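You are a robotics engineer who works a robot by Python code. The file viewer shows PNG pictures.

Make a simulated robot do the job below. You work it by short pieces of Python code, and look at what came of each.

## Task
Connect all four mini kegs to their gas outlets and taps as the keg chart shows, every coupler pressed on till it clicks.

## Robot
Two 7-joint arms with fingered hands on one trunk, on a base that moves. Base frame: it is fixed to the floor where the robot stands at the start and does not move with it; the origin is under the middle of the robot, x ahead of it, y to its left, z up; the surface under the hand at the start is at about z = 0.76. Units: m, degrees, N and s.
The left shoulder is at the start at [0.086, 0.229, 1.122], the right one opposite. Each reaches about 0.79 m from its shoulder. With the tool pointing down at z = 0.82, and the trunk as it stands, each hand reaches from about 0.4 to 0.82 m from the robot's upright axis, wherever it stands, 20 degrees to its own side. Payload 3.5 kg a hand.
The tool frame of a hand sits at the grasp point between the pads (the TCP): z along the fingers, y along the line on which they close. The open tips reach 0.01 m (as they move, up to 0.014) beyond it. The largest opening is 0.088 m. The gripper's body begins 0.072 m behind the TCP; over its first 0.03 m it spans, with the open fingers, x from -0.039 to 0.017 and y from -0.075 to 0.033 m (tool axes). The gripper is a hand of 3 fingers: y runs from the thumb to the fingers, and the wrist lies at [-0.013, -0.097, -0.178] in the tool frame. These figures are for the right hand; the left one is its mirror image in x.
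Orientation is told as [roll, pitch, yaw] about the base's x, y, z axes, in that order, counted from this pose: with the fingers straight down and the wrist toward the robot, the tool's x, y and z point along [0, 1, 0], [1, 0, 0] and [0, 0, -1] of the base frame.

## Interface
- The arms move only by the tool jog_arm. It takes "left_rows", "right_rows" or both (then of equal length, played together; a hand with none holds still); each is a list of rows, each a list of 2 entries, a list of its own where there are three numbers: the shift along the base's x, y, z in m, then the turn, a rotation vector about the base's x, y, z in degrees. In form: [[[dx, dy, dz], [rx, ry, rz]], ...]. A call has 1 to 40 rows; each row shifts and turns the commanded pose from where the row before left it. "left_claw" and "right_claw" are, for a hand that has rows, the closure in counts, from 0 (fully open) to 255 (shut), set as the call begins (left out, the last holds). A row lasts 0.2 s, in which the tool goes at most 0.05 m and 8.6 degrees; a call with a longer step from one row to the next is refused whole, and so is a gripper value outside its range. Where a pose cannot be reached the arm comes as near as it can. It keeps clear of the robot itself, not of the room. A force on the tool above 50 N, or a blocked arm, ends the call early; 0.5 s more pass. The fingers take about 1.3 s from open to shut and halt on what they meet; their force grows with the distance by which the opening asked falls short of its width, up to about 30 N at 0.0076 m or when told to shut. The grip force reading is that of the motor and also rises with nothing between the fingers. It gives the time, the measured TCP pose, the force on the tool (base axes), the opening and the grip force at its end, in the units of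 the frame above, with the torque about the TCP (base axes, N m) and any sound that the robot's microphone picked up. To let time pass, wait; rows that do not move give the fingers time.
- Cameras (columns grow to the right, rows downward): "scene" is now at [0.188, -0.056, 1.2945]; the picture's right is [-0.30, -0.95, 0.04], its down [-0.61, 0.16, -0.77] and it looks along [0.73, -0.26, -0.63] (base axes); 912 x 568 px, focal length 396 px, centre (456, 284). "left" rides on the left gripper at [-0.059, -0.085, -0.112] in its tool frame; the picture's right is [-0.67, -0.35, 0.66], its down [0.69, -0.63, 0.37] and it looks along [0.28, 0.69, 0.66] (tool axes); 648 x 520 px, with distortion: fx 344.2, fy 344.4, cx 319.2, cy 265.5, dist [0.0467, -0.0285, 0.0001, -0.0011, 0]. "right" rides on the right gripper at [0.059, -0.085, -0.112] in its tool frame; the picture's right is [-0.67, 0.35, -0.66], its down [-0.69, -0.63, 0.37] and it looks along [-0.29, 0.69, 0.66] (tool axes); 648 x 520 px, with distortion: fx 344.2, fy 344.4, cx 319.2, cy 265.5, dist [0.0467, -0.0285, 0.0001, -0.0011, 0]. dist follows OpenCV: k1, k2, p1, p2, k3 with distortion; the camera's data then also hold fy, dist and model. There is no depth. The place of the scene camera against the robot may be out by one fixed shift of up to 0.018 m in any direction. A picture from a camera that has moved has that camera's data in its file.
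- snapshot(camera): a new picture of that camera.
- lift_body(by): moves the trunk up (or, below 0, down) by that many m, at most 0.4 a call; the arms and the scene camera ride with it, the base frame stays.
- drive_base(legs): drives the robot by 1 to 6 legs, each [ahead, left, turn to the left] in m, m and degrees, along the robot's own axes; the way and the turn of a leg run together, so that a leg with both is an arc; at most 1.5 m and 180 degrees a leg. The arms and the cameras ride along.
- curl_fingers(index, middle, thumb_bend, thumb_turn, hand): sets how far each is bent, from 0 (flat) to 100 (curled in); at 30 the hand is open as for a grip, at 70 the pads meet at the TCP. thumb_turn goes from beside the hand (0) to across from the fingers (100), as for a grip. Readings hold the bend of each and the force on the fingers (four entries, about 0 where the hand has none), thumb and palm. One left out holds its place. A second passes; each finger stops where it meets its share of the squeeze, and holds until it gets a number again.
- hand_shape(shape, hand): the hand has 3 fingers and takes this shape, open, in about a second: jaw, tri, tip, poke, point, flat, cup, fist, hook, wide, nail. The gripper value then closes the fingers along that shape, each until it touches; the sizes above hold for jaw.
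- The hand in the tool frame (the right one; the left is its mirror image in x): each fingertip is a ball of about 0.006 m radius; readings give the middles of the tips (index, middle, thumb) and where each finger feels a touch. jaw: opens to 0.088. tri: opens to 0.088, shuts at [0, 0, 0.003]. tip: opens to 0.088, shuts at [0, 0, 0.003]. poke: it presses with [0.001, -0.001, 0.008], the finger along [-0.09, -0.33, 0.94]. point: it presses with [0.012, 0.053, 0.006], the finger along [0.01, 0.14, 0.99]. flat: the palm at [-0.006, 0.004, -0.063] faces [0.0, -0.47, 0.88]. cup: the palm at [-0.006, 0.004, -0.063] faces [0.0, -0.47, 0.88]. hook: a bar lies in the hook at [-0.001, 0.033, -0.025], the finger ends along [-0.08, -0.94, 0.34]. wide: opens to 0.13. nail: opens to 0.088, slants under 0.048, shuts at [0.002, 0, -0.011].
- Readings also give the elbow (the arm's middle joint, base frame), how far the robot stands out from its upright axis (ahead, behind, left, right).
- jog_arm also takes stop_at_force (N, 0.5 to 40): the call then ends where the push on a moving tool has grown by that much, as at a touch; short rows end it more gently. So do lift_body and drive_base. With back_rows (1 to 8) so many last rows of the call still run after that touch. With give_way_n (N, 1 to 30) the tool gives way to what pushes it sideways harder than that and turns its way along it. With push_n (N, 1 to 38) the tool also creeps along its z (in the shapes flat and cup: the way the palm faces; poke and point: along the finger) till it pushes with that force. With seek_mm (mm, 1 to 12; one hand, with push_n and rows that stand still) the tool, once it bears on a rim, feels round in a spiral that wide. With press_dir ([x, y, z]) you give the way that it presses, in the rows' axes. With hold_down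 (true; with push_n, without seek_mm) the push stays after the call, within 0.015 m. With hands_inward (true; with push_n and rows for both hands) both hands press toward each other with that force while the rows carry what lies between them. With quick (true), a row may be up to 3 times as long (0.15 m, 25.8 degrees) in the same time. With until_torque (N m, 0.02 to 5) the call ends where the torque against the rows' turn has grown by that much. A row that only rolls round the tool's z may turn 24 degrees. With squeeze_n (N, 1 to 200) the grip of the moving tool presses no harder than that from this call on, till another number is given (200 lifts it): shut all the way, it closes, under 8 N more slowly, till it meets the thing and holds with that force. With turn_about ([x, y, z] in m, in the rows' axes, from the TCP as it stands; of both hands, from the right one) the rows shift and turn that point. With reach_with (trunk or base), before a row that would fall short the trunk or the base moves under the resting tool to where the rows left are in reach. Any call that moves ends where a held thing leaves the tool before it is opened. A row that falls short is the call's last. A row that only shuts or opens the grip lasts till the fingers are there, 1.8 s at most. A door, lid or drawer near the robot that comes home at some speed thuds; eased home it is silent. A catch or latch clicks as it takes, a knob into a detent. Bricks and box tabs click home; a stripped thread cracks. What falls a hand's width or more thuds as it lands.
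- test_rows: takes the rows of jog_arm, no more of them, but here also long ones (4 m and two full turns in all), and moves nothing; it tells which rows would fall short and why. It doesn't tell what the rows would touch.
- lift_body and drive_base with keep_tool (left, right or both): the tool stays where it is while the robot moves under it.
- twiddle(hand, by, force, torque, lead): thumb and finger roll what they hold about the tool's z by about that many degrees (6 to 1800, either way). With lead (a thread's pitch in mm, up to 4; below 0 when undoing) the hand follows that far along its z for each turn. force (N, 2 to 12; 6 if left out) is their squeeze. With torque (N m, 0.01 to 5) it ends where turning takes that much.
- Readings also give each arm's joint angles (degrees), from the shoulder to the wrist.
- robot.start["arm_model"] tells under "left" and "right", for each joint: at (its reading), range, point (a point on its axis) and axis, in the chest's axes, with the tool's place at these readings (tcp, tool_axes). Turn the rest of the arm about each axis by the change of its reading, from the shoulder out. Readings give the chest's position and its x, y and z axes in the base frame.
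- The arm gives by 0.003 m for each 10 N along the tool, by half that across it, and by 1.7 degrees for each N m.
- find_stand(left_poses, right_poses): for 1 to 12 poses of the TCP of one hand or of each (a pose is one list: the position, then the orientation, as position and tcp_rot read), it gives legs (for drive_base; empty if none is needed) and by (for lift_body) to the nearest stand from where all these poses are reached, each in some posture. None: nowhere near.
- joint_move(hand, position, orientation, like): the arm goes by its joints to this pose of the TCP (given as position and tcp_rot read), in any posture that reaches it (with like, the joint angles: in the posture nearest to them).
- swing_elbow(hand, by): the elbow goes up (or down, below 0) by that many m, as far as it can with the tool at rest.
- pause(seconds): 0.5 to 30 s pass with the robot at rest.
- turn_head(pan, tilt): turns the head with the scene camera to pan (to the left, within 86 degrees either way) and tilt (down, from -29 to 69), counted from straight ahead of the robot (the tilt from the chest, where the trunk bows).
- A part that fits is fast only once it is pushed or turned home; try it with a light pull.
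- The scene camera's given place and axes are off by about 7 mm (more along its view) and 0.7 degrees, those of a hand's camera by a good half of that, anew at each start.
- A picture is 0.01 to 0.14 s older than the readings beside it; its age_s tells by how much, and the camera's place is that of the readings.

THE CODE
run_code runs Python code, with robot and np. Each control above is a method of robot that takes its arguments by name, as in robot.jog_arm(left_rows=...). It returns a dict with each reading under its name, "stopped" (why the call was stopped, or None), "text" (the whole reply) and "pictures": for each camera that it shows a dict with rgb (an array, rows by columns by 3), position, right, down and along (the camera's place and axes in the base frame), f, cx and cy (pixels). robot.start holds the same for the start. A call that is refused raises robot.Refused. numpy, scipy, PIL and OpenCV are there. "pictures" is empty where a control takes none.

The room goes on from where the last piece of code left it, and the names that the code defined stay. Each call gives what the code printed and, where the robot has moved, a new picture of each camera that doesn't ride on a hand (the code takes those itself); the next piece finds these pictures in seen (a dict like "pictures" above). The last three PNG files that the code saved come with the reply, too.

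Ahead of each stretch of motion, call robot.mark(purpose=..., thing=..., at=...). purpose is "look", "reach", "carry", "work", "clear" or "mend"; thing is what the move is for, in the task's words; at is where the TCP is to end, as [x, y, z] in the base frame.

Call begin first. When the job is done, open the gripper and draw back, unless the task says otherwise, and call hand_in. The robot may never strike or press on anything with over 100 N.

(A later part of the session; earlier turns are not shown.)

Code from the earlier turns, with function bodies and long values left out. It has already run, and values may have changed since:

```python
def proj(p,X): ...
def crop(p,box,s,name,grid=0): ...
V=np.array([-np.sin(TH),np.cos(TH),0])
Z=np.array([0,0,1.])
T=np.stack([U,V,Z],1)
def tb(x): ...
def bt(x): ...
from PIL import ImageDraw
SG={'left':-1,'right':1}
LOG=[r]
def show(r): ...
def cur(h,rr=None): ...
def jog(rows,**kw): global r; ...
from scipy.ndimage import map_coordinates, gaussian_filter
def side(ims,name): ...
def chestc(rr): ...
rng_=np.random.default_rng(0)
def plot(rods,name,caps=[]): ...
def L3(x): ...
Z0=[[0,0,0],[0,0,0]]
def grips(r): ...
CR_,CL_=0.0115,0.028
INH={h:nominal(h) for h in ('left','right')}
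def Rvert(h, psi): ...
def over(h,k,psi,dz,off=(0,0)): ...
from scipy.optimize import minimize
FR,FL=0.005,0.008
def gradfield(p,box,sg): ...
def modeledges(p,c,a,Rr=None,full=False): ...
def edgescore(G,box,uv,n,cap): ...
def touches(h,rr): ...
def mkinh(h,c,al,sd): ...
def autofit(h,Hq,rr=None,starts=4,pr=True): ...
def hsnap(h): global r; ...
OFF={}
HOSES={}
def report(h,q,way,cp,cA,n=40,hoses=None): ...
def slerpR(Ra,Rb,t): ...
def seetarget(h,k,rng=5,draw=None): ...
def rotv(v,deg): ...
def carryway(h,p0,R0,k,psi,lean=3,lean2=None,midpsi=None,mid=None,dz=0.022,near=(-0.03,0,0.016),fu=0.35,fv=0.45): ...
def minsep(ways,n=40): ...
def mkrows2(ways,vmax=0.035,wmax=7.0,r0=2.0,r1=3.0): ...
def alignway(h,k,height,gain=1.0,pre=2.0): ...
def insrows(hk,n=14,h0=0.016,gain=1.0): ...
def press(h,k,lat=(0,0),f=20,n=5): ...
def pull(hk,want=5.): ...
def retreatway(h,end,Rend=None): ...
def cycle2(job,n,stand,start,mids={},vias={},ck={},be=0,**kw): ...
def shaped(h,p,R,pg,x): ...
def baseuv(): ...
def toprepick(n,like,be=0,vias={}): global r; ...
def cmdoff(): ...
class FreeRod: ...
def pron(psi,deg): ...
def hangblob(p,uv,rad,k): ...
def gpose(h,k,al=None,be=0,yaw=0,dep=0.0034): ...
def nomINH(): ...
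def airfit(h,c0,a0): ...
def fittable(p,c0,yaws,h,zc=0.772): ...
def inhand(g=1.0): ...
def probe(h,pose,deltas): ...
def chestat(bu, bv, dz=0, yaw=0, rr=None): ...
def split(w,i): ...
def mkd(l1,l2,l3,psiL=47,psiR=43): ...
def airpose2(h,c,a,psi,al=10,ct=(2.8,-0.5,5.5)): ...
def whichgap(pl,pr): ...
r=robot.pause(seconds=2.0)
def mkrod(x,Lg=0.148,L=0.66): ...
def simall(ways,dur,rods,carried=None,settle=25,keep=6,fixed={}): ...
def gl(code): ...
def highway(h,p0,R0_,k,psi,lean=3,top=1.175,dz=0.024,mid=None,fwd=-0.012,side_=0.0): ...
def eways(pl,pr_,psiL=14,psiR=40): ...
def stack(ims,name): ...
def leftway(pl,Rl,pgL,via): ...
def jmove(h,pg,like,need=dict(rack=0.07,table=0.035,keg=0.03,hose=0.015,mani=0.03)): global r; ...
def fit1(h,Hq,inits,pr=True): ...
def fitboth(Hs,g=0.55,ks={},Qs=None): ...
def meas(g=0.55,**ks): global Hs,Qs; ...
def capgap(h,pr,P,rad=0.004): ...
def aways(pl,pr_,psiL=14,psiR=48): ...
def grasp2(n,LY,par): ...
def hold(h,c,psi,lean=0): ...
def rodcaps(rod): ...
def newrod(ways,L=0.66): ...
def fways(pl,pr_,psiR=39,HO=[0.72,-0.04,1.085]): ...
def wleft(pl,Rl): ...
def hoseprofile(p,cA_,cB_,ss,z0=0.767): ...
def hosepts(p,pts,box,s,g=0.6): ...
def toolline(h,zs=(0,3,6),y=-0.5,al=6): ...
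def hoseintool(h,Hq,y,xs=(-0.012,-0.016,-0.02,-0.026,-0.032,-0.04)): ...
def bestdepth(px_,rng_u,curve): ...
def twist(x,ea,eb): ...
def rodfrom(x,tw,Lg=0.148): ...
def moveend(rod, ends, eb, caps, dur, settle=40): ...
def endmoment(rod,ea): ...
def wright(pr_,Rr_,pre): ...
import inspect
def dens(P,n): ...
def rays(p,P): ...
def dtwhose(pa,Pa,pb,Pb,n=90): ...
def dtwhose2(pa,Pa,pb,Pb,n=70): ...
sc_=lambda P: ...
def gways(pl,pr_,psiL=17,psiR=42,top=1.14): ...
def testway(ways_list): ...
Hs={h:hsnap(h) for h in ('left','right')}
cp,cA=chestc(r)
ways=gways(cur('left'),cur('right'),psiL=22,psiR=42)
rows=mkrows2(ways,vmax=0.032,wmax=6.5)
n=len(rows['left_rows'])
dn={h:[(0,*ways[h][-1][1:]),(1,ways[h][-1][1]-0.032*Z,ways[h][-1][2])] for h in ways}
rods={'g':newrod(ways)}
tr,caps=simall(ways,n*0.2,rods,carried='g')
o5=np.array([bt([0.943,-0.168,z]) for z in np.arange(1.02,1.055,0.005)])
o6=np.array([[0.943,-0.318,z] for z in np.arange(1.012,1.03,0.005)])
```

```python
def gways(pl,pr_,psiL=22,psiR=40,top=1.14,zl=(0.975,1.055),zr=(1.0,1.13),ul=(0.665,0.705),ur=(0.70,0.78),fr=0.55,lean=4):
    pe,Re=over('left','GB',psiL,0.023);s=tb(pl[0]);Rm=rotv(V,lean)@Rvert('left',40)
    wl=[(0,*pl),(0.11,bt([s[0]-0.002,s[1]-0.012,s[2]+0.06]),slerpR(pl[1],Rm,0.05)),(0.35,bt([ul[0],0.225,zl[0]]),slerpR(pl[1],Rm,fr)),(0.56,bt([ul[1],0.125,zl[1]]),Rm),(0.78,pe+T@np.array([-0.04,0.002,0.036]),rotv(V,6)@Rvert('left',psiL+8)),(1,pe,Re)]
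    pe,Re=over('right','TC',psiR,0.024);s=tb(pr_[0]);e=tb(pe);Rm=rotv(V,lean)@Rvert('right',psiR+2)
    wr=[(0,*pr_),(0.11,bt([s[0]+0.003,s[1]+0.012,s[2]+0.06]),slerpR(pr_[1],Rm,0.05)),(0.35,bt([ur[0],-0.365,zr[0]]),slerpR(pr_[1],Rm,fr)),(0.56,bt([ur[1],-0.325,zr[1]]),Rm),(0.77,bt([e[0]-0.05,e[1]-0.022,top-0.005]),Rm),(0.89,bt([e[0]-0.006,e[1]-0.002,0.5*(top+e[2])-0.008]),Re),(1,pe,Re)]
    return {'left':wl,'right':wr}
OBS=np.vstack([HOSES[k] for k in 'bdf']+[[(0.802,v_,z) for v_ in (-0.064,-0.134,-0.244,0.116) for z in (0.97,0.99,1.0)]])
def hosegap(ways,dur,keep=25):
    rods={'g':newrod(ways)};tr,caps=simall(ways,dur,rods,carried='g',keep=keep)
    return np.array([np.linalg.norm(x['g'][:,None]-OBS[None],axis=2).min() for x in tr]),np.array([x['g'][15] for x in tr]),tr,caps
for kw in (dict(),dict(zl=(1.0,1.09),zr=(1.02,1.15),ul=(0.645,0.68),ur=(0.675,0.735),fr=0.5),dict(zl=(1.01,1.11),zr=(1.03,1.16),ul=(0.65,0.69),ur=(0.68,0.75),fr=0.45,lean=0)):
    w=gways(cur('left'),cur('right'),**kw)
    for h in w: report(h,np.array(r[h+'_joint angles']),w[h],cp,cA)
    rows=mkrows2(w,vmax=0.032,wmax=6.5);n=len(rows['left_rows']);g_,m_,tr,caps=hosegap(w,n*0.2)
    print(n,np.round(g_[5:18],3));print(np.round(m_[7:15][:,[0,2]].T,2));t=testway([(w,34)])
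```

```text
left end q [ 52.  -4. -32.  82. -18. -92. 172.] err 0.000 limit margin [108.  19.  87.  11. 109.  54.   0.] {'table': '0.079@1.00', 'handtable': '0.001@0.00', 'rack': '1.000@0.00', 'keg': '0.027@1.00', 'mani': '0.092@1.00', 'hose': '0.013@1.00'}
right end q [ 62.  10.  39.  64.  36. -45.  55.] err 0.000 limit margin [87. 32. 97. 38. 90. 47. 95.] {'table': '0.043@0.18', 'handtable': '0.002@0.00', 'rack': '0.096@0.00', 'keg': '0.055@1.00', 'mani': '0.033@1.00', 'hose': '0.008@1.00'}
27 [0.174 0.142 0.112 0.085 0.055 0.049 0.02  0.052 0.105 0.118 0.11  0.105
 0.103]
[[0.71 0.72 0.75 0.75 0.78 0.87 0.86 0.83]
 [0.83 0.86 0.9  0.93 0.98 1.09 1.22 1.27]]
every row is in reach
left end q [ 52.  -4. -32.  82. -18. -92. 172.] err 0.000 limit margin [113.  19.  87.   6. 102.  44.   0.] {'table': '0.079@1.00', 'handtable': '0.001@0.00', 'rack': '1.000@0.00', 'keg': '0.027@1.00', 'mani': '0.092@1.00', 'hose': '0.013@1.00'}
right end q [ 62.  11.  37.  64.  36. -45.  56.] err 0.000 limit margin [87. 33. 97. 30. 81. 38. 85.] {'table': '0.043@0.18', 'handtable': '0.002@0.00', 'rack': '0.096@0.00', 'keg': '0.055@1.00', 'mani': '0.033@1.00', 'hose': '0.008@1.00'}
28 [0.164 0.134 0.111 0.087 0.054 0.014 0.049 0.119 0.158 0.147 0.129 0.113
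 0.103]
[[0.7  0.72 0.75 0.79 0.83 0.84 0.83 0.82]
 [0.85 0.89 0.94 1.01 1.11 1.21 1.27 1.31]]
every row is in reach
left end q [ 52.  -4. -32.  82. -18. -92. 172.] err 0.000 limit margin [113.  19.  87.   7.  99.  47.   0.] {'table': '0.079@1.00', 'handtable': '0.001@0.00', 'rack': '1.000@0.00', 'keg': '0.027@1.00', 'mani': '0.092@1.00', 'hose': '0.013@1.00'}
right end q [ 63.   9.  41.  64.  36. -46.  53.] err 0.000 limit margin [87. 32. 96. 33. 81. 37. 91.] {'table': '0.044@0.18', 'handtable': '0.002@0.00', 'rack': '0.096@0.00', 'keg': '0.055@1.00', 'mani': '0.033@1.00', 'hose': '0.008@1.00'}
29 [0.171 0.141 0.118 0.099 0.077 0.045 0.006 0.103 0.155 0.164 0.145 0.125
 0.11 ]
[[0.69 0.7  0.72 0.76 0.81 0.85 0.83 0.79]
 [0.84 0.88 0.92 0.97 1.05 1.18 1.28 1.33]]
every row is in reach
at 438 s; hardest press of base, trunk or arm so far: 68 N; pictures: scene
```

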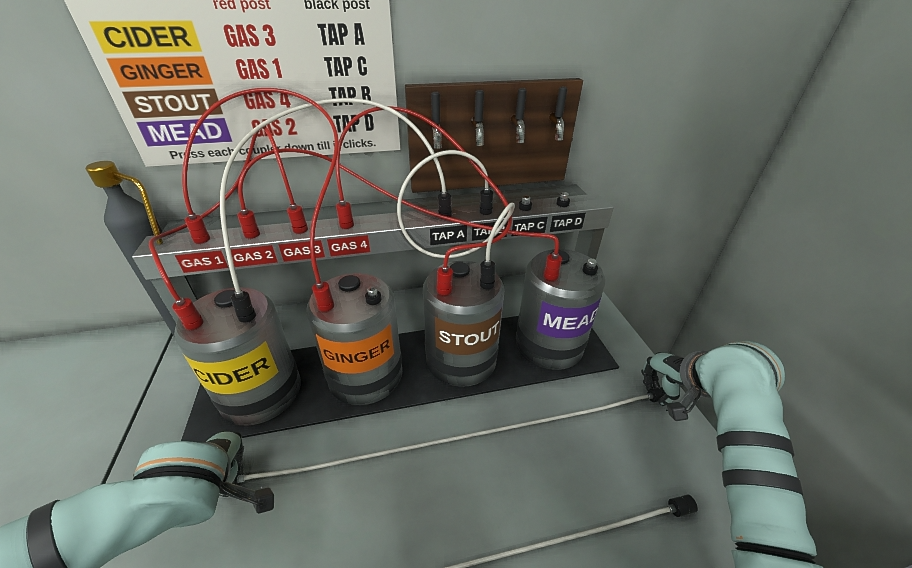

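```python
def gways(pl,pr_,psiL=22,psiR=40,top=1.14,L1=(0.645,0.25,0.95),R1=(0.665,-0.385,0.96),L2=(0.69,0.14,1.06),R2=(0.75,-0.33,1.11),fr=0.8,lean=2,s1=0.35,pm=(40,42)):
    pe,Re=over('left','GB',psiL,0.023);s=tb(pl[0]);Rm=rotv(V,lean)@Rvert('left',pm[0])
    wl=[(0,*pl),(0.1,bt([s[0]-0.002,s[1]-0.010,s[2]+0.05]),slerpR(pl[1],Rm,0.08)),(s1,bt(L1),slerpR(pl[1],Rm,fr)),(0.58,bt(L2),Rm),(0.8,pe+T@np.array([-0.04,0.002,0.036]),rotv(V,6)@Rvert('left',psiL+8)),(1,pe,Re)]
    pe,Re=over('right','TC',psiR,0.024);s=tb(pr_[0]);e=tb(pe);Rm=rotv(V,lean)@Rvert('right',pm[1])
    wr=[(0,*pr_),(0.1,bt([s[0]+0.001,s[1]+0.010,s[2]+0.05]),slerpR(pr_[1],Rm,0.08)),(s1,bt(R1),slerpR(pr_[1],Rm,fr)),(0.58,bt(R2),Rm),(0.78,bt([e[0]-0.055,e[1]-0.024,top-0.005]),rotv(V,4)@Rvert('right',psiR+1)),(0.9,bt([e[0]-0.007,e[1]-0.002,0.5*(top+e[2])-0.008]),Re),(1,pe,Re)]
    return {'left':wl,'right':wr}
for kw in (dict(),dict(fr=0.9,L1=(0.64,0.24,0.97),R1=(0.66,-0.375,0.98),lean=-3),dict(fr=0.85,L1=(0.63,0.25,1.0),R1=(0.655,-0.38,1.01),L2=(0.68,0.15,1.08),R2=(0.73,-0.34,1.12),lean=-5,s1=0.38)):
    w=gways(cur('left'),cur('right'),**kw)
    for h in w: report(h,np.array(r[h+'_joint angles']),w[h],cp,cA)
    rows=mkrows2(w,vmax=0.032,wmax=6.5);n=len(rows['left_rows']);g_,m_,tr,caps=hosegap(w,n*0.2)
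    print(n,np.round(g_[5:18],3));print(np.round(m_[5:15][:,[0,2]].T,2));t=testway([(w,34)])
```

```text
left end q [ 52.  -4. -32.  82. -18. -92. 172.] err 0.000 limit margin [ 86.  19.  87.   6. 113.  56.   0.] {'table': '0.061@0.59', 'handtable': '0.001@0.00', 'rack': '1.000@0.00', 'keg': '0.027@1.00', 'mani': '0.092@1.00', 'hose': '0.013@1.00'}
right end q [ 61.  11.  36.  64.  36. -44.  57.] err 0.000 limit margin [87. 33. 90. 31. 84. 61. 94.] {'table': '0.031@0.41', 'handtable': '0.002@0.00', 'rack': '0.062@0.36', 'keg': '0.055@1.00', 'mani': '0.033@1.00', 'hose': '0.008@1.00'}
30 [0.157 0.13  0.109 0.098 0.117 0.109 0.111 0.145 0.138 0.124 0.112 0.105
 0.102]
[[0.69 0.7  0.7  0.7  0.68 0.69 0.74 0.77 0.79 0.8 ]
 [0.8  0.85 0.91 0.98 1.03 1.07 1.15 1.21 1.26 1.29]]
every row is in reach
left end q [ 52.  -4. -32.  82. -18. -92. 172.] err 0.000 limit margin [ 81.  19.  87.   5. 114.  60.   0.] {'table': '0.047@0.62', 'handtable': '0.001@0.00', 'rack': '1.000@0.00', 'keg': '0.027@1.00', 'mani': '0.092@1.00', 'hose': '0.013@1.00'}
right end q [ 62.  10.  38.  64.  36. -45.  55.] err 0.000 limit margin [ 87.  30.  87.  29.  81.  63. 101.] {'table': '0.027@0.41', 'handtable': '0.002@0.00', 'rack': '0.056@0.33', 'keg': '0.055@1.00', 'mani': '0.033@1.00', 'hose': '0.008@1.00'}
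32 [0.165 0.136 0.116 0.103 0.127 0.159 0.163 0.158 0.151 0.139 0.124 0.112
 0.105]
[[0.68 0.69 0.7  0.7  0.67 0.64 0.65 0.66 0.66 0.65]
 [0.79 0.84 0.9  0.97 1.05 1.07 1.13 1.19 1.24 1.26]]
every row is in reach
left end q [ 52.  -4. -32.  82. -18. -92. 172.] err 0.000 limit margin [ 83.  19.  87.   0. 114.  58.   0.] {'table': '0.058@0.62', 'handtable': '0.001@0.00', 'rack': '1.000@0.00', 'keg': '0.027@1.00', 'mani': '0.092@1.00', 'hose': '0.013@1.00'}
right end q [ 62.  10.  38.  64.  36. -45.  55.] err 0.000 limit margin [87. 32. 88. 28. 79. 60. 99.] {'table': '0.031@0.44', 'handtable': '0.002@0.00', 'rack': '0.049@0.38', 'keg': '0.055@1.00', 'mani': '0.033@1.00', 'hose': '0.008@1.00'}
31 [0.163 0.138 0.123 0.112 0.132 0.164 0.173 0.179 0.169 0.152 0.132 0.116
 0.107]
[[0.68 0.68 0.68 0.68 0.66 0.64 0.64 0.65 0.64 0.62]
 [0.8  0.84 0.9  0.97 1.05 1.09 1.13 1.21 1.25 1.26]]
every row is in reach
at 438 s; hardest press of base, trunk or arm so far: 68 N; pictures: scene
```

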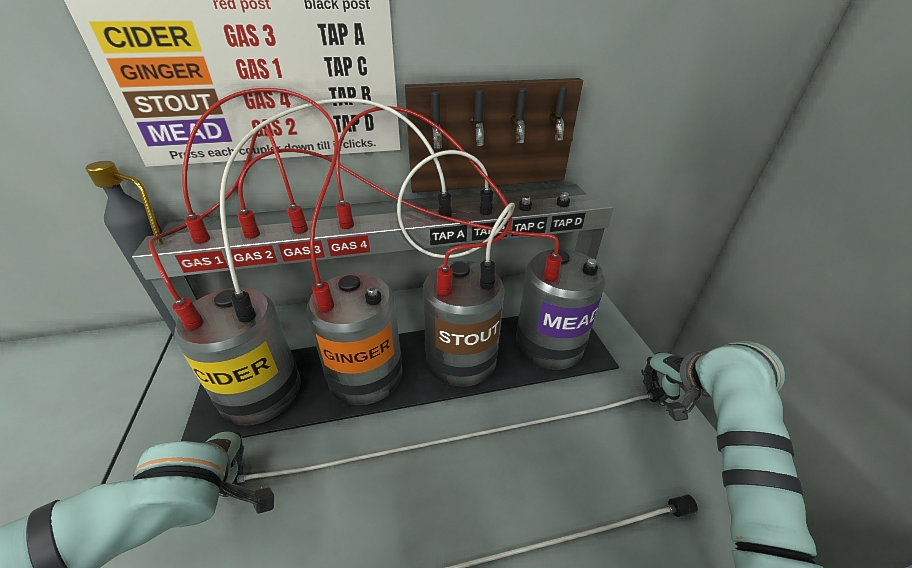

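```python
for kw in (dict(fr=0.68,L1=(0.655,0.235,0.965),R1=(0.68,-0.355,0.985),L2=(0.695,0.135,1.06),R2=(0.755,-0.32,1.115),lean=3,pm=(40,40)),dict(fr=0.72,L1=(0.655,0.24,0.97),R1=(0.68,-0.35,0.99),L2=(0.695,0.135,1.06),R2=(0.755,-0.32,1.115),lean=2,pm=(40,38))):
    w=gways(cur('left'),cur('right'),**kw)
    for h in w: report(h,np.array(r[h+'_joint angles']),w[h],cp,cA)
    rows=mkrows2(w,vmax=0.032,wmax=6.5);n=len(rows['left_rows']);g_,m_,tr,caps=hosegap(w,n*0.2)
    print(n,np.round(g_[5:18],3));print(np.round(m_[5:15][:,[0,2]].T,2));t=testway([(w,34)])
plot([x['g'] for x in tr[5::2]]+[HOSES['f'][::2]],'a.png',caps)
```

```text
left end q [ 52.  -4. -32.  82. -18. -92. 172.] err 0.000 limit margin [ 97.  19.  87.   7. 113.  54.   0.] {'table': '0.076@0.59', 'handtable': '0.001@0.00', 'rack': '1.000@0.00', 'keg': '0.027@1.00', 'mani': '0.092@1.00', 'hose': '0.013@1.00'}
right end q [ 62.  10.  38.  64.  36. -45.  56.] err 0.000 limit margin [87. 31. 96. 30. 90. 56. 94.] {'table': '0.032@0.36', 'handtable': '0.002@0.00', 'rack': '0.096@0.26', 'keg': '0.055@1.00', 'mani': '0.033@1.00', 'hose': '0.008@1.00'}
27 [0.172 0.14  0.113 0.089 0.061 0.024 0.019 0.073 0.122 0.132 0.123 0.113
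 0.106]
[[0.68 0.7  0.71 0.73 0.75 0.78 0.8  0.82 0.83 0.84]
 [0.77 0.81 0.84 0.88 0.93 1.   1.07 1.14 1.19 1.23]]
every row is in reach
left end q [ 52.  -4. -32.  82. -18. -92. 172.] err 0.000 limit margin [ 95.  19.  87.   7. 113.  55.   0.] {'table': '0.072@0.59', 'handtable': '0.001@0.00', 'rack': '1.000@0.00', 'keg': '0.027@1.00', 'mani': '0.092@1.00', 'hose': '0.013@1.00'}
right end q [ 62.  10.  38.  64.  36. -45.  55.] err 0.000 limit margin [87. 29. 95. 28. 92. 58. 95.] {'table': '0.029@0.36', 'handtable': '0.002@0.00', 'rack': '0.096@0.03', 'keg': '0.055@1.00', 'mani': '0.033@1.00', 'hose': '0.008@1.00'}
28 [0.158 0.124 0.097 0.061 0.034 0.039 0.076 0.12  0.136 0.125 0.113 0.106
 0.103]
[[0.69 0.71 0.72 0.75 0.77 0.79 0.8  0.82 0.83 0.83]
 [0.79 0.82 0.87 0.93 1.   1.09 1.14 1.19 1.24 1.27]]
every row is in reach
at 438 s; hardest press of base, trunk or arm so far: 68 N; pictures: scene, a.png
```

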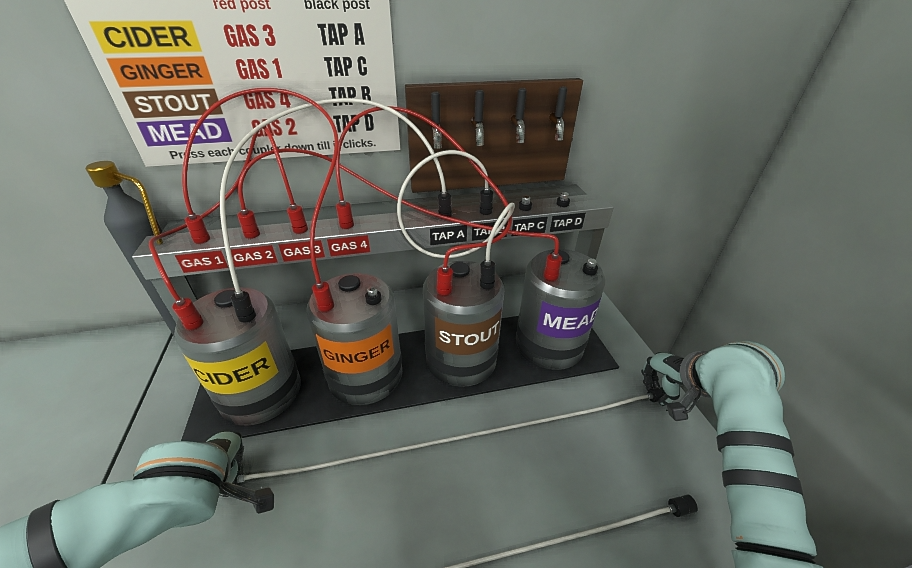

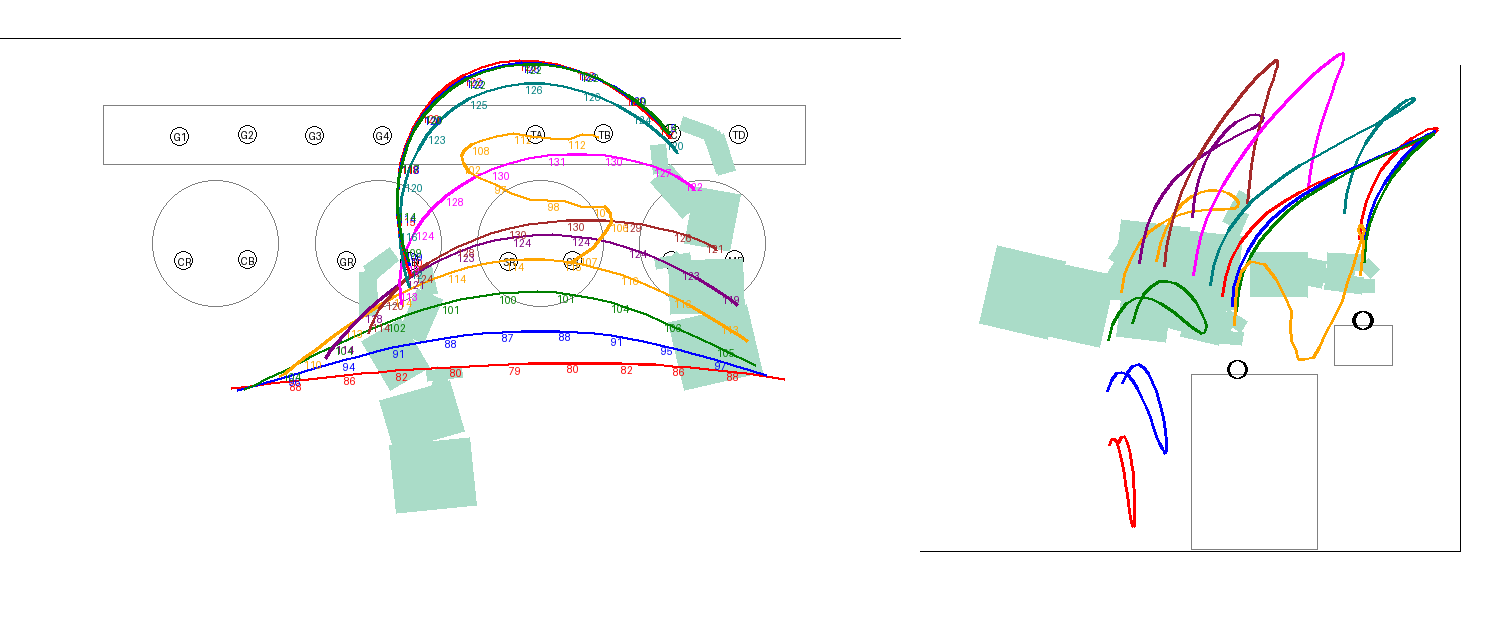

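```python
w=gways(cur('left'),cur('right'),fr=0.72,L1=(0.652,0.245,0.98),R1=(0.678,-0.353,1.005),L2=(0.695,0.135,1.065),R2=(0.755,-0.32,1.12),lean=2,pm=(40,38))
for h in w: report(h,np.array(r[h+'_joint angles']),w[h],cp,cA)
rows=mkrows2(w,vmax=0.032,wmax=6.5);t=robot.test_rows(**rows);print(t['text'][:60]);assert t['text'].startswith('every')
robot.mark(purpose='carry',thing='Ginger tap line to the black post of the Ginger keg and TAP C',at=L3(w['right'][-1][1]))
jog(rows);show(r);grips(r)
meas(g=0.55,left='GB',right='TC');dL=seetarget('left','GB');dR=seetarget('right','TC',draw='c.png')
```

```text
left end q [ 52.  -4. -32.  82. -18. -92. 172.] err 0.000 limit margin [ 95.  19.  87.   6. 113.  54.   0.] {'table': '0.078@0.59', 'handtable': '0.001@0.00', 'rack': '1.000@0.00', 'keg': '0.027@1.00', 'mani': '0.092@1.00', 'hose': '0.013@1.00'}
right end q [ 62.  10.  38.  64.  36. -45.  56.] err 0.000 limit margin [87. 30. 95. 27. 90. 56. 94.] {'table': '0.031@0.36', 'handtable': '0.002@0.00', 'rack': '0.095@0.23', 'keg': '0.055@1.00', 'mani': '0.033@1.00', 'hose': '0.008@1.00'}
every row is in reach
left fingertips at the last pose, as n
t 445.3 stopped None
left uvz [0.8003 0.0466 1.0054] rot [-76.7, 2.8, 51.1] F [ 0.2  0.6 -0.9] open 0.0158 grip 19.7 elbow [0.412 0.245 0.94 ] q [51.4, -4.9, -31.0, 82.7, -19.4, -91.5, 170.9]
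right uvz [ 0.9407 -0.248   1.0621] rot [81.2, -0.6, -67.2] F [ 0.5 -0.9 -0.2] open 0.0161 grip 20.0 elbow [ 0.467 -0.184  0.995] q [60.9, 12.2, 34.3, 64.3, 37.4, -45.1, 58.9]
   left joints allow a turn about the tool's z of: [250.0, -10.0]
   right joints allow a turn about the tool's z of: [60.0, -10.0]
   trunk travel left (down, up): [-0.229, 0.226]
   robot x, y, heading: [0.1597, 0.0372, -17.5]
   stands out: [0.82, 0.257, 0.292, 0.429]
   chest position: [0.1855, 0.008, 1.1529]
   hardest press of base, trunk or arm so far: 68 N
   stops so far: 3
left open 0.0158 ff [13.4, 6.3, 0.0, 0.0, 19.6, 0.0] tips [[-0.0059, 0.013, 0.0029], [0.0085, 0.014, 0.003], [-0.0006, -0.0151, 0.0024]] touch [[-0.0066, 0.0113, 0.0029], [0.0088, 0.01, 0.0034], [-0.0006, -0.0115, 0.0022]]
right open 0.0161 ff [10.9, 7.4, 0.1, 0.0, 18.2, 0.0] tips [[0.0042, 0.014, 0.0031], [-0.008, 0.0139, 0.0032], [0.0003, -0.0151, 0.0017]] touch [[0.0053, 0.0114, 0.0027], [-0.0083, 0.0111, 0.0042], [0.0007, -0.0118, 0.0026]]
left settled - reading mm [0.6 0.9 1.3] deg 0.16
right settled - reading mm [-0.4  0.6  0.5] deg 0.18
  left 122.7 (125.5) [ 1.7 -0.3  3. ] alpha 12.4 side 1.2 tilt [2.2 3.4] scale 0.994
  left 122.5 (125.4) [ 1.6 -0.3  3. ] alpha 12.5 side 1.1 tilt [2.1 3.4] scale 0.994
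  left 122.5 (125.4) [ 1.6 -0.3  2.9] alpha 12.4 side 1.1 tilt [2.1 3.4] scale 0.994
left GB mouth - collar top, mm [ 0.8 -0.4 23.9]
  right 127.1 (129.7) [-3.7 -0.1  5.7] alpha 14.0 side -0.4 tilt [-4.6 -2.6] scale 1.000
  right 126.6 (129.9) [-3.2 -0.1  5.7] alpha 15.2 side -1.1 tilt [-6.  -2.8] scale 0.994
  right 126.5 (129.8) [-3.3  0.   5.9] alpha 15.4 side -1.2 tilt [-6.1 -2.9] scale 0.996
right TC mouth - collar top, mm [ 1.5 -0.1 23.2]
GB seen off by du,dv mm [0.5 0.2] px (np.float64(0.5), np.float64(-0.75)) pts 21 score 34
TC seen off by du,dv mm [-2.8 -0.5] px (np.float64(3.25), np.float64(2.75)) pts 24 score 30
at 445 s; hardest press of base, trunk or arm so far: 68 N; pictures: scene, a.png, b.png, c.png
```

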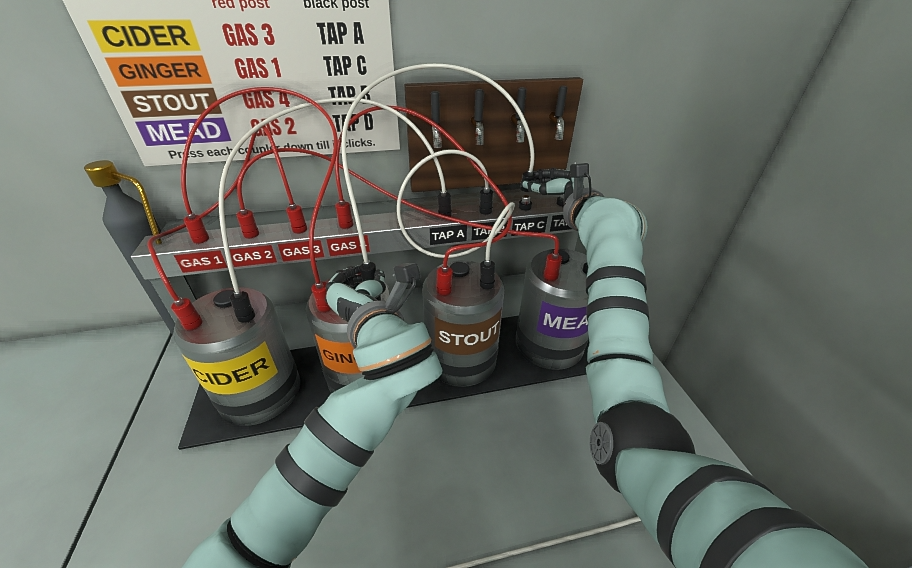

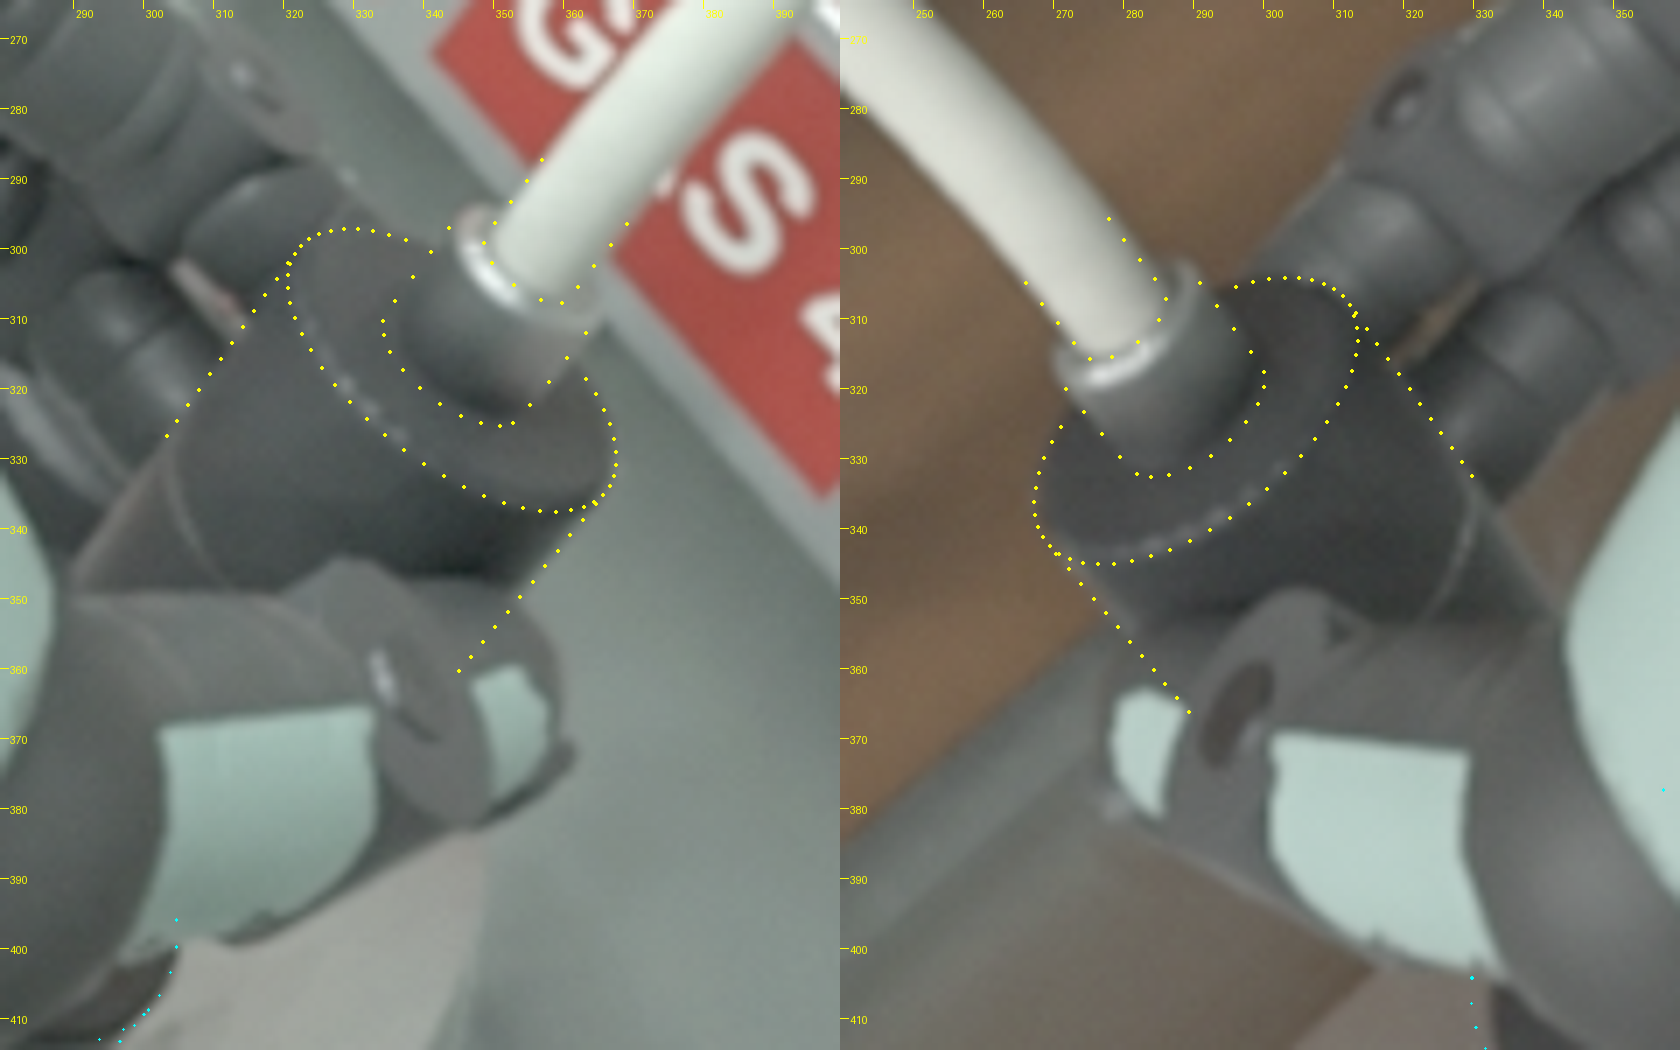

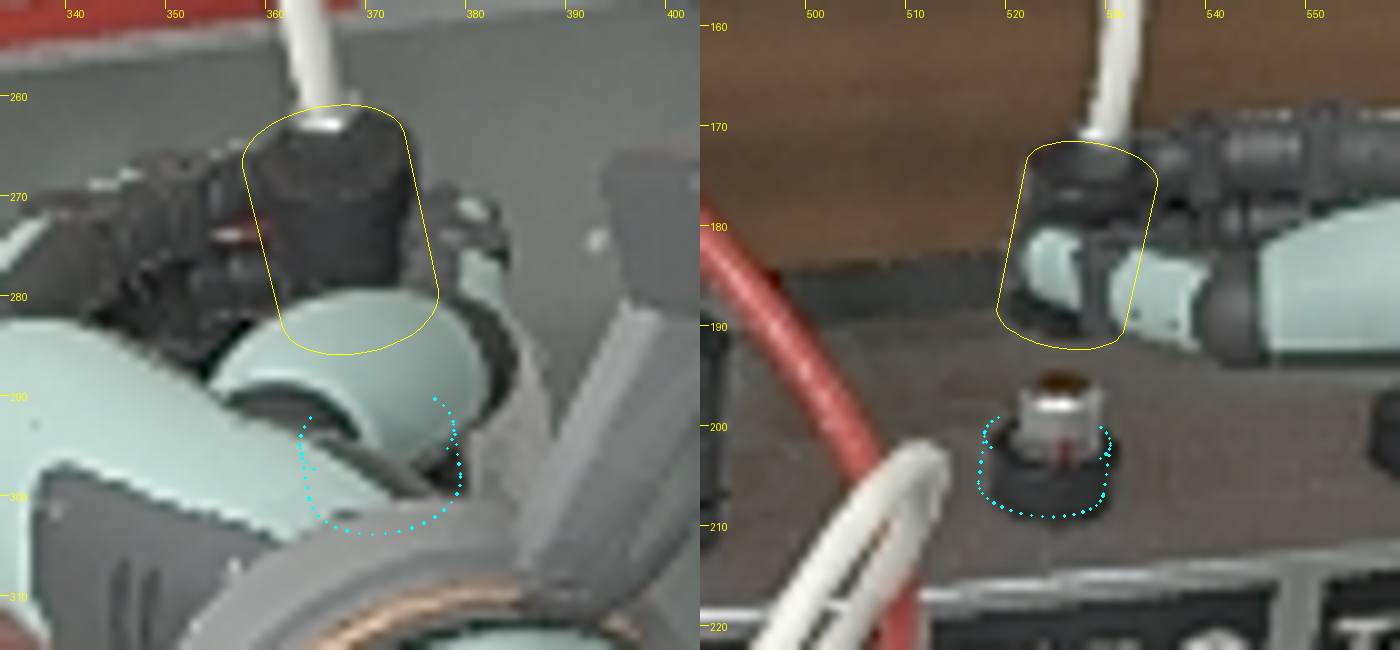

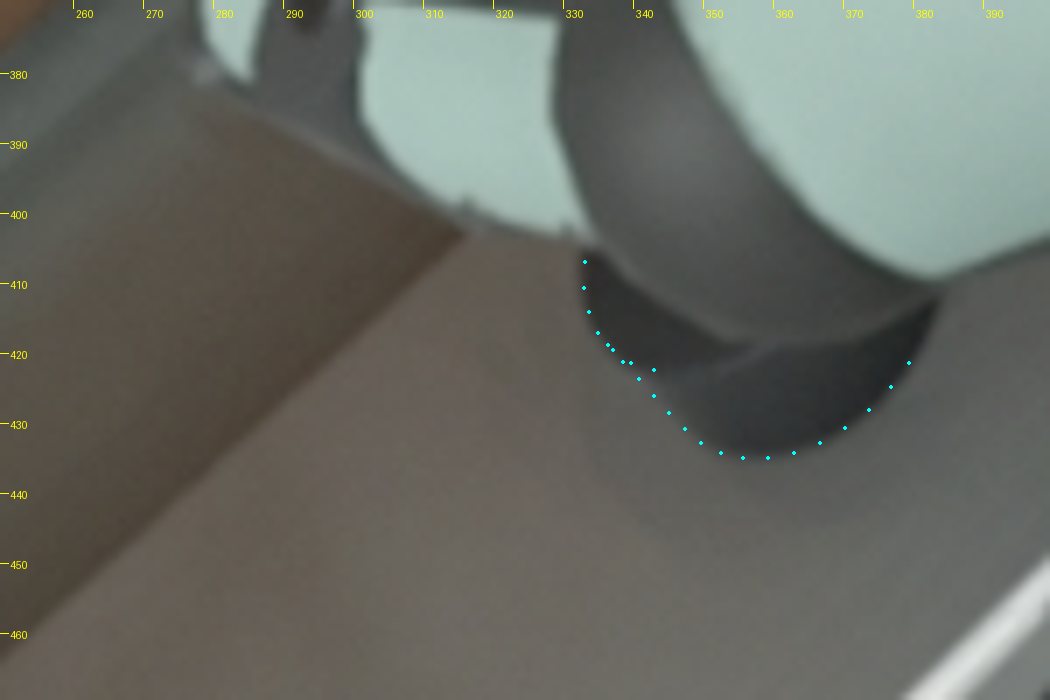

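```python
from scipy.ndimage import gaussian_laplace
print({k:np.round(v*1000,1) for k,v in OFF.items()})
def ringpts(p,c,a,s0=0.0168,n=40):
    e1=np.cross(a,p['position']-c);e1/=np.linalg.norm(e1);e2=np.cross(e1,a);th=np.radians(np.linspace(12,168,n))
    return proj(p,c+a*(CL_/2-s0)+CR_*(np.outer(np.cos(th),e1)+np.outer(np.sin(th),e2)))
def fitring(h,Hq,w=1.0,g=0.55):
    p,R=cur(h);box=(230,240,410,420);G1=gradfield(Hq,box,1.0);I=np.log(Hq['rgb'].astype(float).mean(2)+8);Lp=np.clip(-gaussian_laplace(I,1.0),-0.01,0.02)/0.02
    tc=touches(h,r)
    def parts(x):
        c,a=mkinh(h,x[:3],x[3],x[4]);uv=ringpts(Hq,p+R@c,R@a);uv=uv[uv[:,1]<349]
        tr=np.array([np.linalg.norm((t-c)-a*((t-c)@a))-CR_+0.0003 for t in tc])/0.001
        return edgescore(G1,box,*modeledges(Hq,p+R@c,R@a),0.03),map_coordinates(Lp,[uv[:,1],uv[:,0]],order=1).sum(),np.log1p(tr**2).sum()
    def cost(x):
        e,rg,tr=parts(x);return -e-w*rg+2*tr
    out=[];c0,a0=INH[h];x0=np.r_[c0*1000,np.degrees(np.arctan2(-a0[2],SG[h]*a0[0])),np.degrees(np.arcsin(a0[1]))]
    for i in range(14):
        x=x0+rng_.normal(0,1,5)*[.6,.3,1,3,2]*(i>0)
        s=minimize(cost,x,method='Nelder-Mead',options=dict(initial_simplex=np.vstack([x,x+np.diag([.6,.6,.6,2,2])]),xatol=0.03,fatol=0.02,maxfev=500));out.append((s.fun,s.x))
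    out.sort(key=lambda o:o[0])
    for f,x in out[:5]: print('  ',h,'%.1f'%f,np.round(x,1),np.round(parts(x),1))
    x=out[0][1];c,a=mkinh(h,x[:3],x[3],x[4]);b2=(250,275,350,375) if h=='right' else (280,275,380,375)
    im=crop((255*(Hq['rgb']/255.)**g).astype(np.uint8),b2,9,'/tmp/t.jpg',10);d=ImageDraw.Draw(im)
    for pts,col in ((modeledges(Hq,p+R@c,R@a)[0],'yellow'),(ringpts(Hq,p+R@c,R@a,n=20),'red')):
        for x_,y_ in (pts-b2[:2]+.5)*9: d.ellipse([x_-1.5,y_-1.5,x_+1.5,y_+1.5],fill=col)
    return (c,a),im
FR={h:fitring(h,Hs[h]) for h in ('left','right')};side([FR[h][1] for h in FR],'a.png')
```

```text
{'MR': array([0.3, 0.5]), 'G2': array([-0.8,  0. ]), 'CR': array([-0.9, -0.1]), 'G3': array([-0.7,  0.8]), 'G4': array([-1.2, -0.3]), 'SR': array([-0.2, -0.9]), 'CB': array([-1.6, -0.7]), 'TA': array([-0.9,  0.6]), 'G1': array([0.3, 0.4]), 'GR': array([-1.7,  0.8]), 'TB': array([-1. , -0.3]), 'SB': array([-0.7,  1.1])}
   left -125.0 [-0.8  0.3  3.3 19.2 -5. ] [114.7  14.    1.8]
   left -123.6 [ 2.  -0.3  3.1 11.9  1.8] [123.9   0.6   0.4]
   left -123.6 [ 2.  -0.3  3.  11.8  1.8] [123.9   0.6   0.4]
   left -123.6 [ 2.  -0.3  3.1 11.9  1.8] [124.    0.5   0.4]
   left -123.6 [ 2.  -0.3  3.  11.9  1.8] [123.9   0.6   0.4]
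   right -129.7 [-3.7 -0.4  5.3 13.4  0.1] [129.2   1.7   0.6]
   right -129.7 [-3.6 -0.4  5.3 13.6 -0.2] [129.6   1.2   0.6]
   right -129.7 [-3.7 -0.4  5.2 13.5 -0. ] [129.4   1.5   0.6]
   right -129.7 [-3.6 -0.3  5.3 13.7 -0.3] [129.7   1.1   0.6]
   right -129.7 [-3.6 -0.3  5.3 13.7 -0.3] [129.8   1.1   0.6]
at 445 s; hardest press of base, trunk or arm so far: 68 N; pictures: a.png
```

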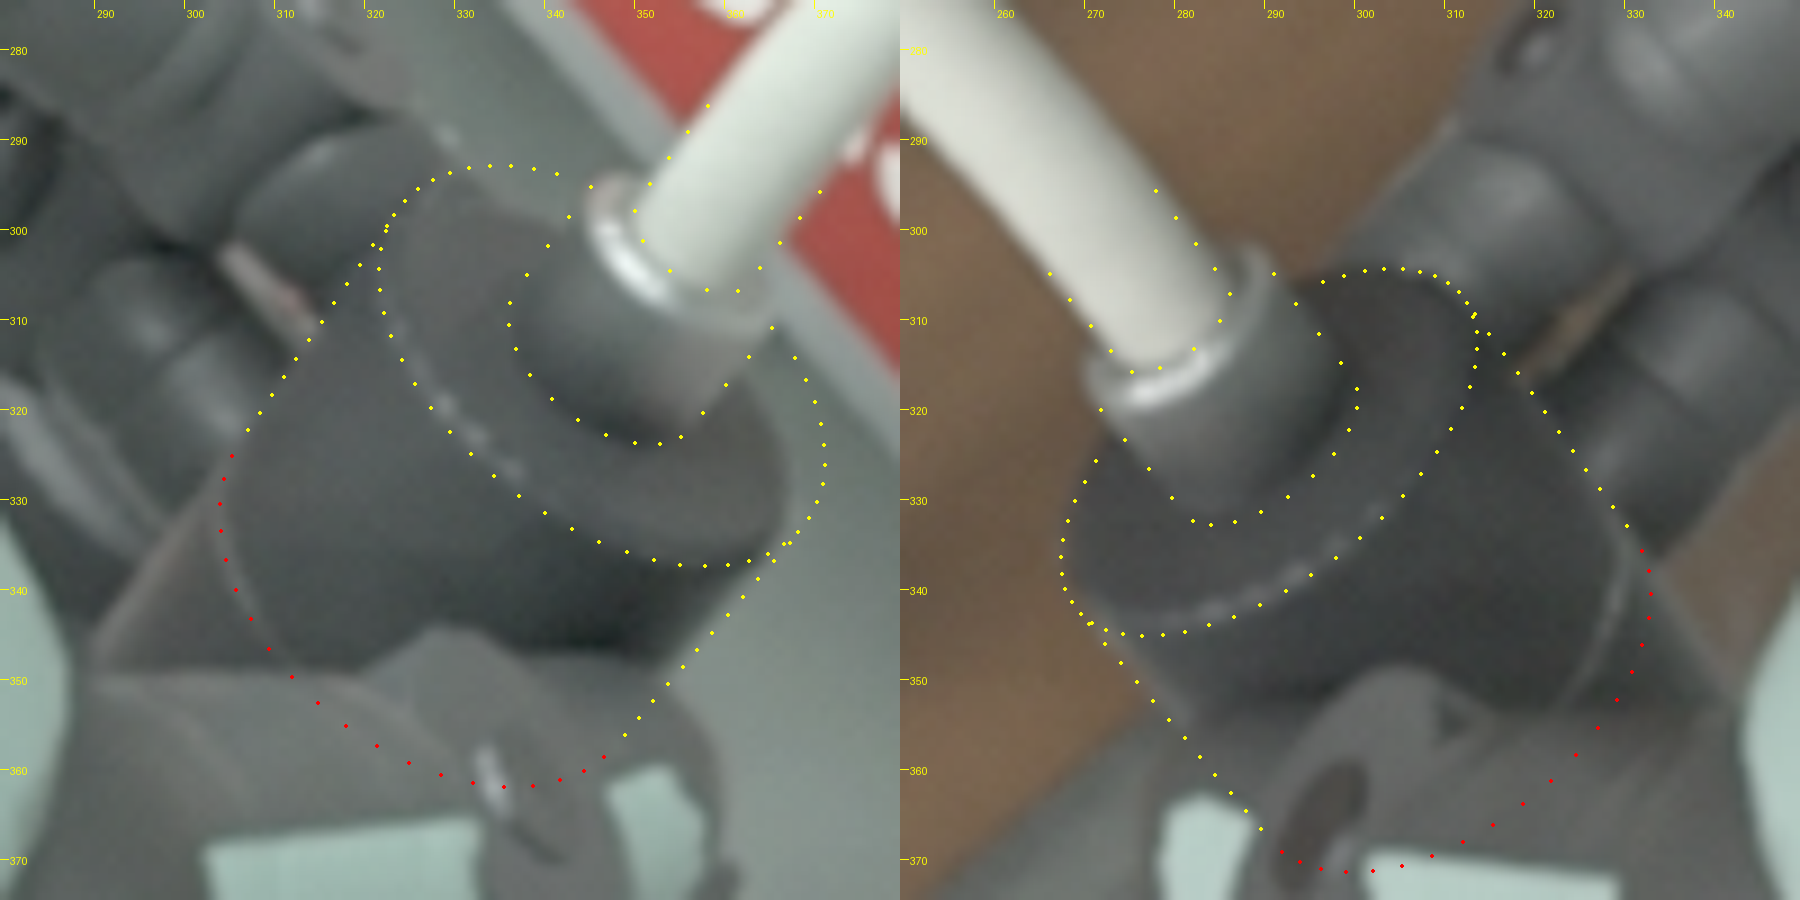

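```python
ringpts.__defaults__=(0.0142,40)
FR={h:fitring(h,Hs[h]) for h in ('left','right')};side([FR[h][1] for h in FR],'a.png')
```

```text
Traceback (most recent call last):
  File "code302", line 14, in cost
    e,rg,tr=parts(x);return -e-w*rg+2*tr
            ~~~~~^^^
  File "code302", line 12, in parts
    return edgescore(G1,box,*modeledges(Hq,p+R@c,R@a),0.03),map_coordinates(Lp,[uv[:,1],uv[:,0]],order=1).sum(),np.log1p(tr**2).sum()
                             ~~~~~~~~~~^^^^^^^^^^^^^^
  File "code49", line 15, in modeledges
    arc(c+a*CL_/2,FR,np.radians(np.linspace(-75,75,10)));line(FR,CL_/2+0.001,CL_/2+FL-0.001,4);line(0.003,CL_/2+FL+0.001,CL_/2+FL+0.006,4)
    ~~~^^^^^^^^^^^^^^^^^^^^^^^^^^^^^^^^^^^^^^^^^^^^^^^^^
  File "code49", line 10, in arc
    P.append(cc+rad*(np.outer(np.cos(t),e1)+np.outer(np.sin(t),e2)));Tn.append(np.outer(-np.sin(t),e1)+np.outer(np.cos(t),e2))
                ~~~^^~~~~~~~~~~~~~~~~~~~~~~~~~~~~~~~~~~~~~~~~~~~~~~
TypeError: unsupported operand type(s) for *: 'dict' and 'float'
at 445 s; hardest press of base, trunk or arm so far: 68 N; pictures: none, as the robot has not moved
```

```python
import linecache,re
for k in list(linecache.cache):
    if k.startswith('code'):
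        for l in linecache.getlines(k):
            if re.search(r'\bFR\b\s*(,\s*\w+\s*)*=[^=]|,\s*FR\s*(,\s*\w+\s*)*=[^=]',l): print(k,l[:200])
print(FL,CR_,CL_)
```

```text
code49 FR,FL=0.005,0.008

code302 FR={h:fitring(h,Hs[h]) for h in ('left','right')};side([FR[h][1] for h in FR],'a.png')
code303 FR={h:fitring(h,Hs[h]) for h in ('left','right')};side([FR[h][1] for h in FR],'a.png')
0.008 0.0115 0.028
at 445 s; hardest press of base, trunk or arm so far: 68 N; pictures: none, as the robot has not moved
```

```python
FR=0.005
fr_={h:fitring(h,Hs[h]) for h in ('left','right')};side([fr_[h][1] for h in fr_],'a.png')
```

```text
left -136.7 [ 2.  -0.3  3.1 12.1  1.9] [123.8  13.7   0.4]
   left -136.7 [ 2.  -0.3  3.1 12.   1.9] [123.8  13.7   0.4]
   left -136.7 [ 2.  -0.3  3.1 12.   1.9] [123.7  13.7   0.4]
   left -136.7 [ 2.1 -0.5  3.2 12.   2.8] [123.   14.    0.2]
   left -136.7 [ 2.1 -0.5  3.2 12.   2.8] [123.   14.    0.2]
   right -142.4 [-3.6 -0.2  5.5 14.  -0.5] [129.8  13.7   0.5]
   right -142.4 [-3.6 -0.2  5.5 14.  -0.5] [129.7  13.7   0.5]
   right -142.4 [-3.6 -0.2  5.5 14.  -0.5] [129.8  13.7   0.5]
   right -142.4 [-3.6 -0.2  5.5 14.1 -0.5] [129.8  13.7   0.5]
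   right -142.4 [-3.6 -0.2  5.6 14.  -0.5] [129.7  13.7   0.5]
at 445 s; hardest press of base, trunk or arm so far: 68 N; pictures: a.png
```

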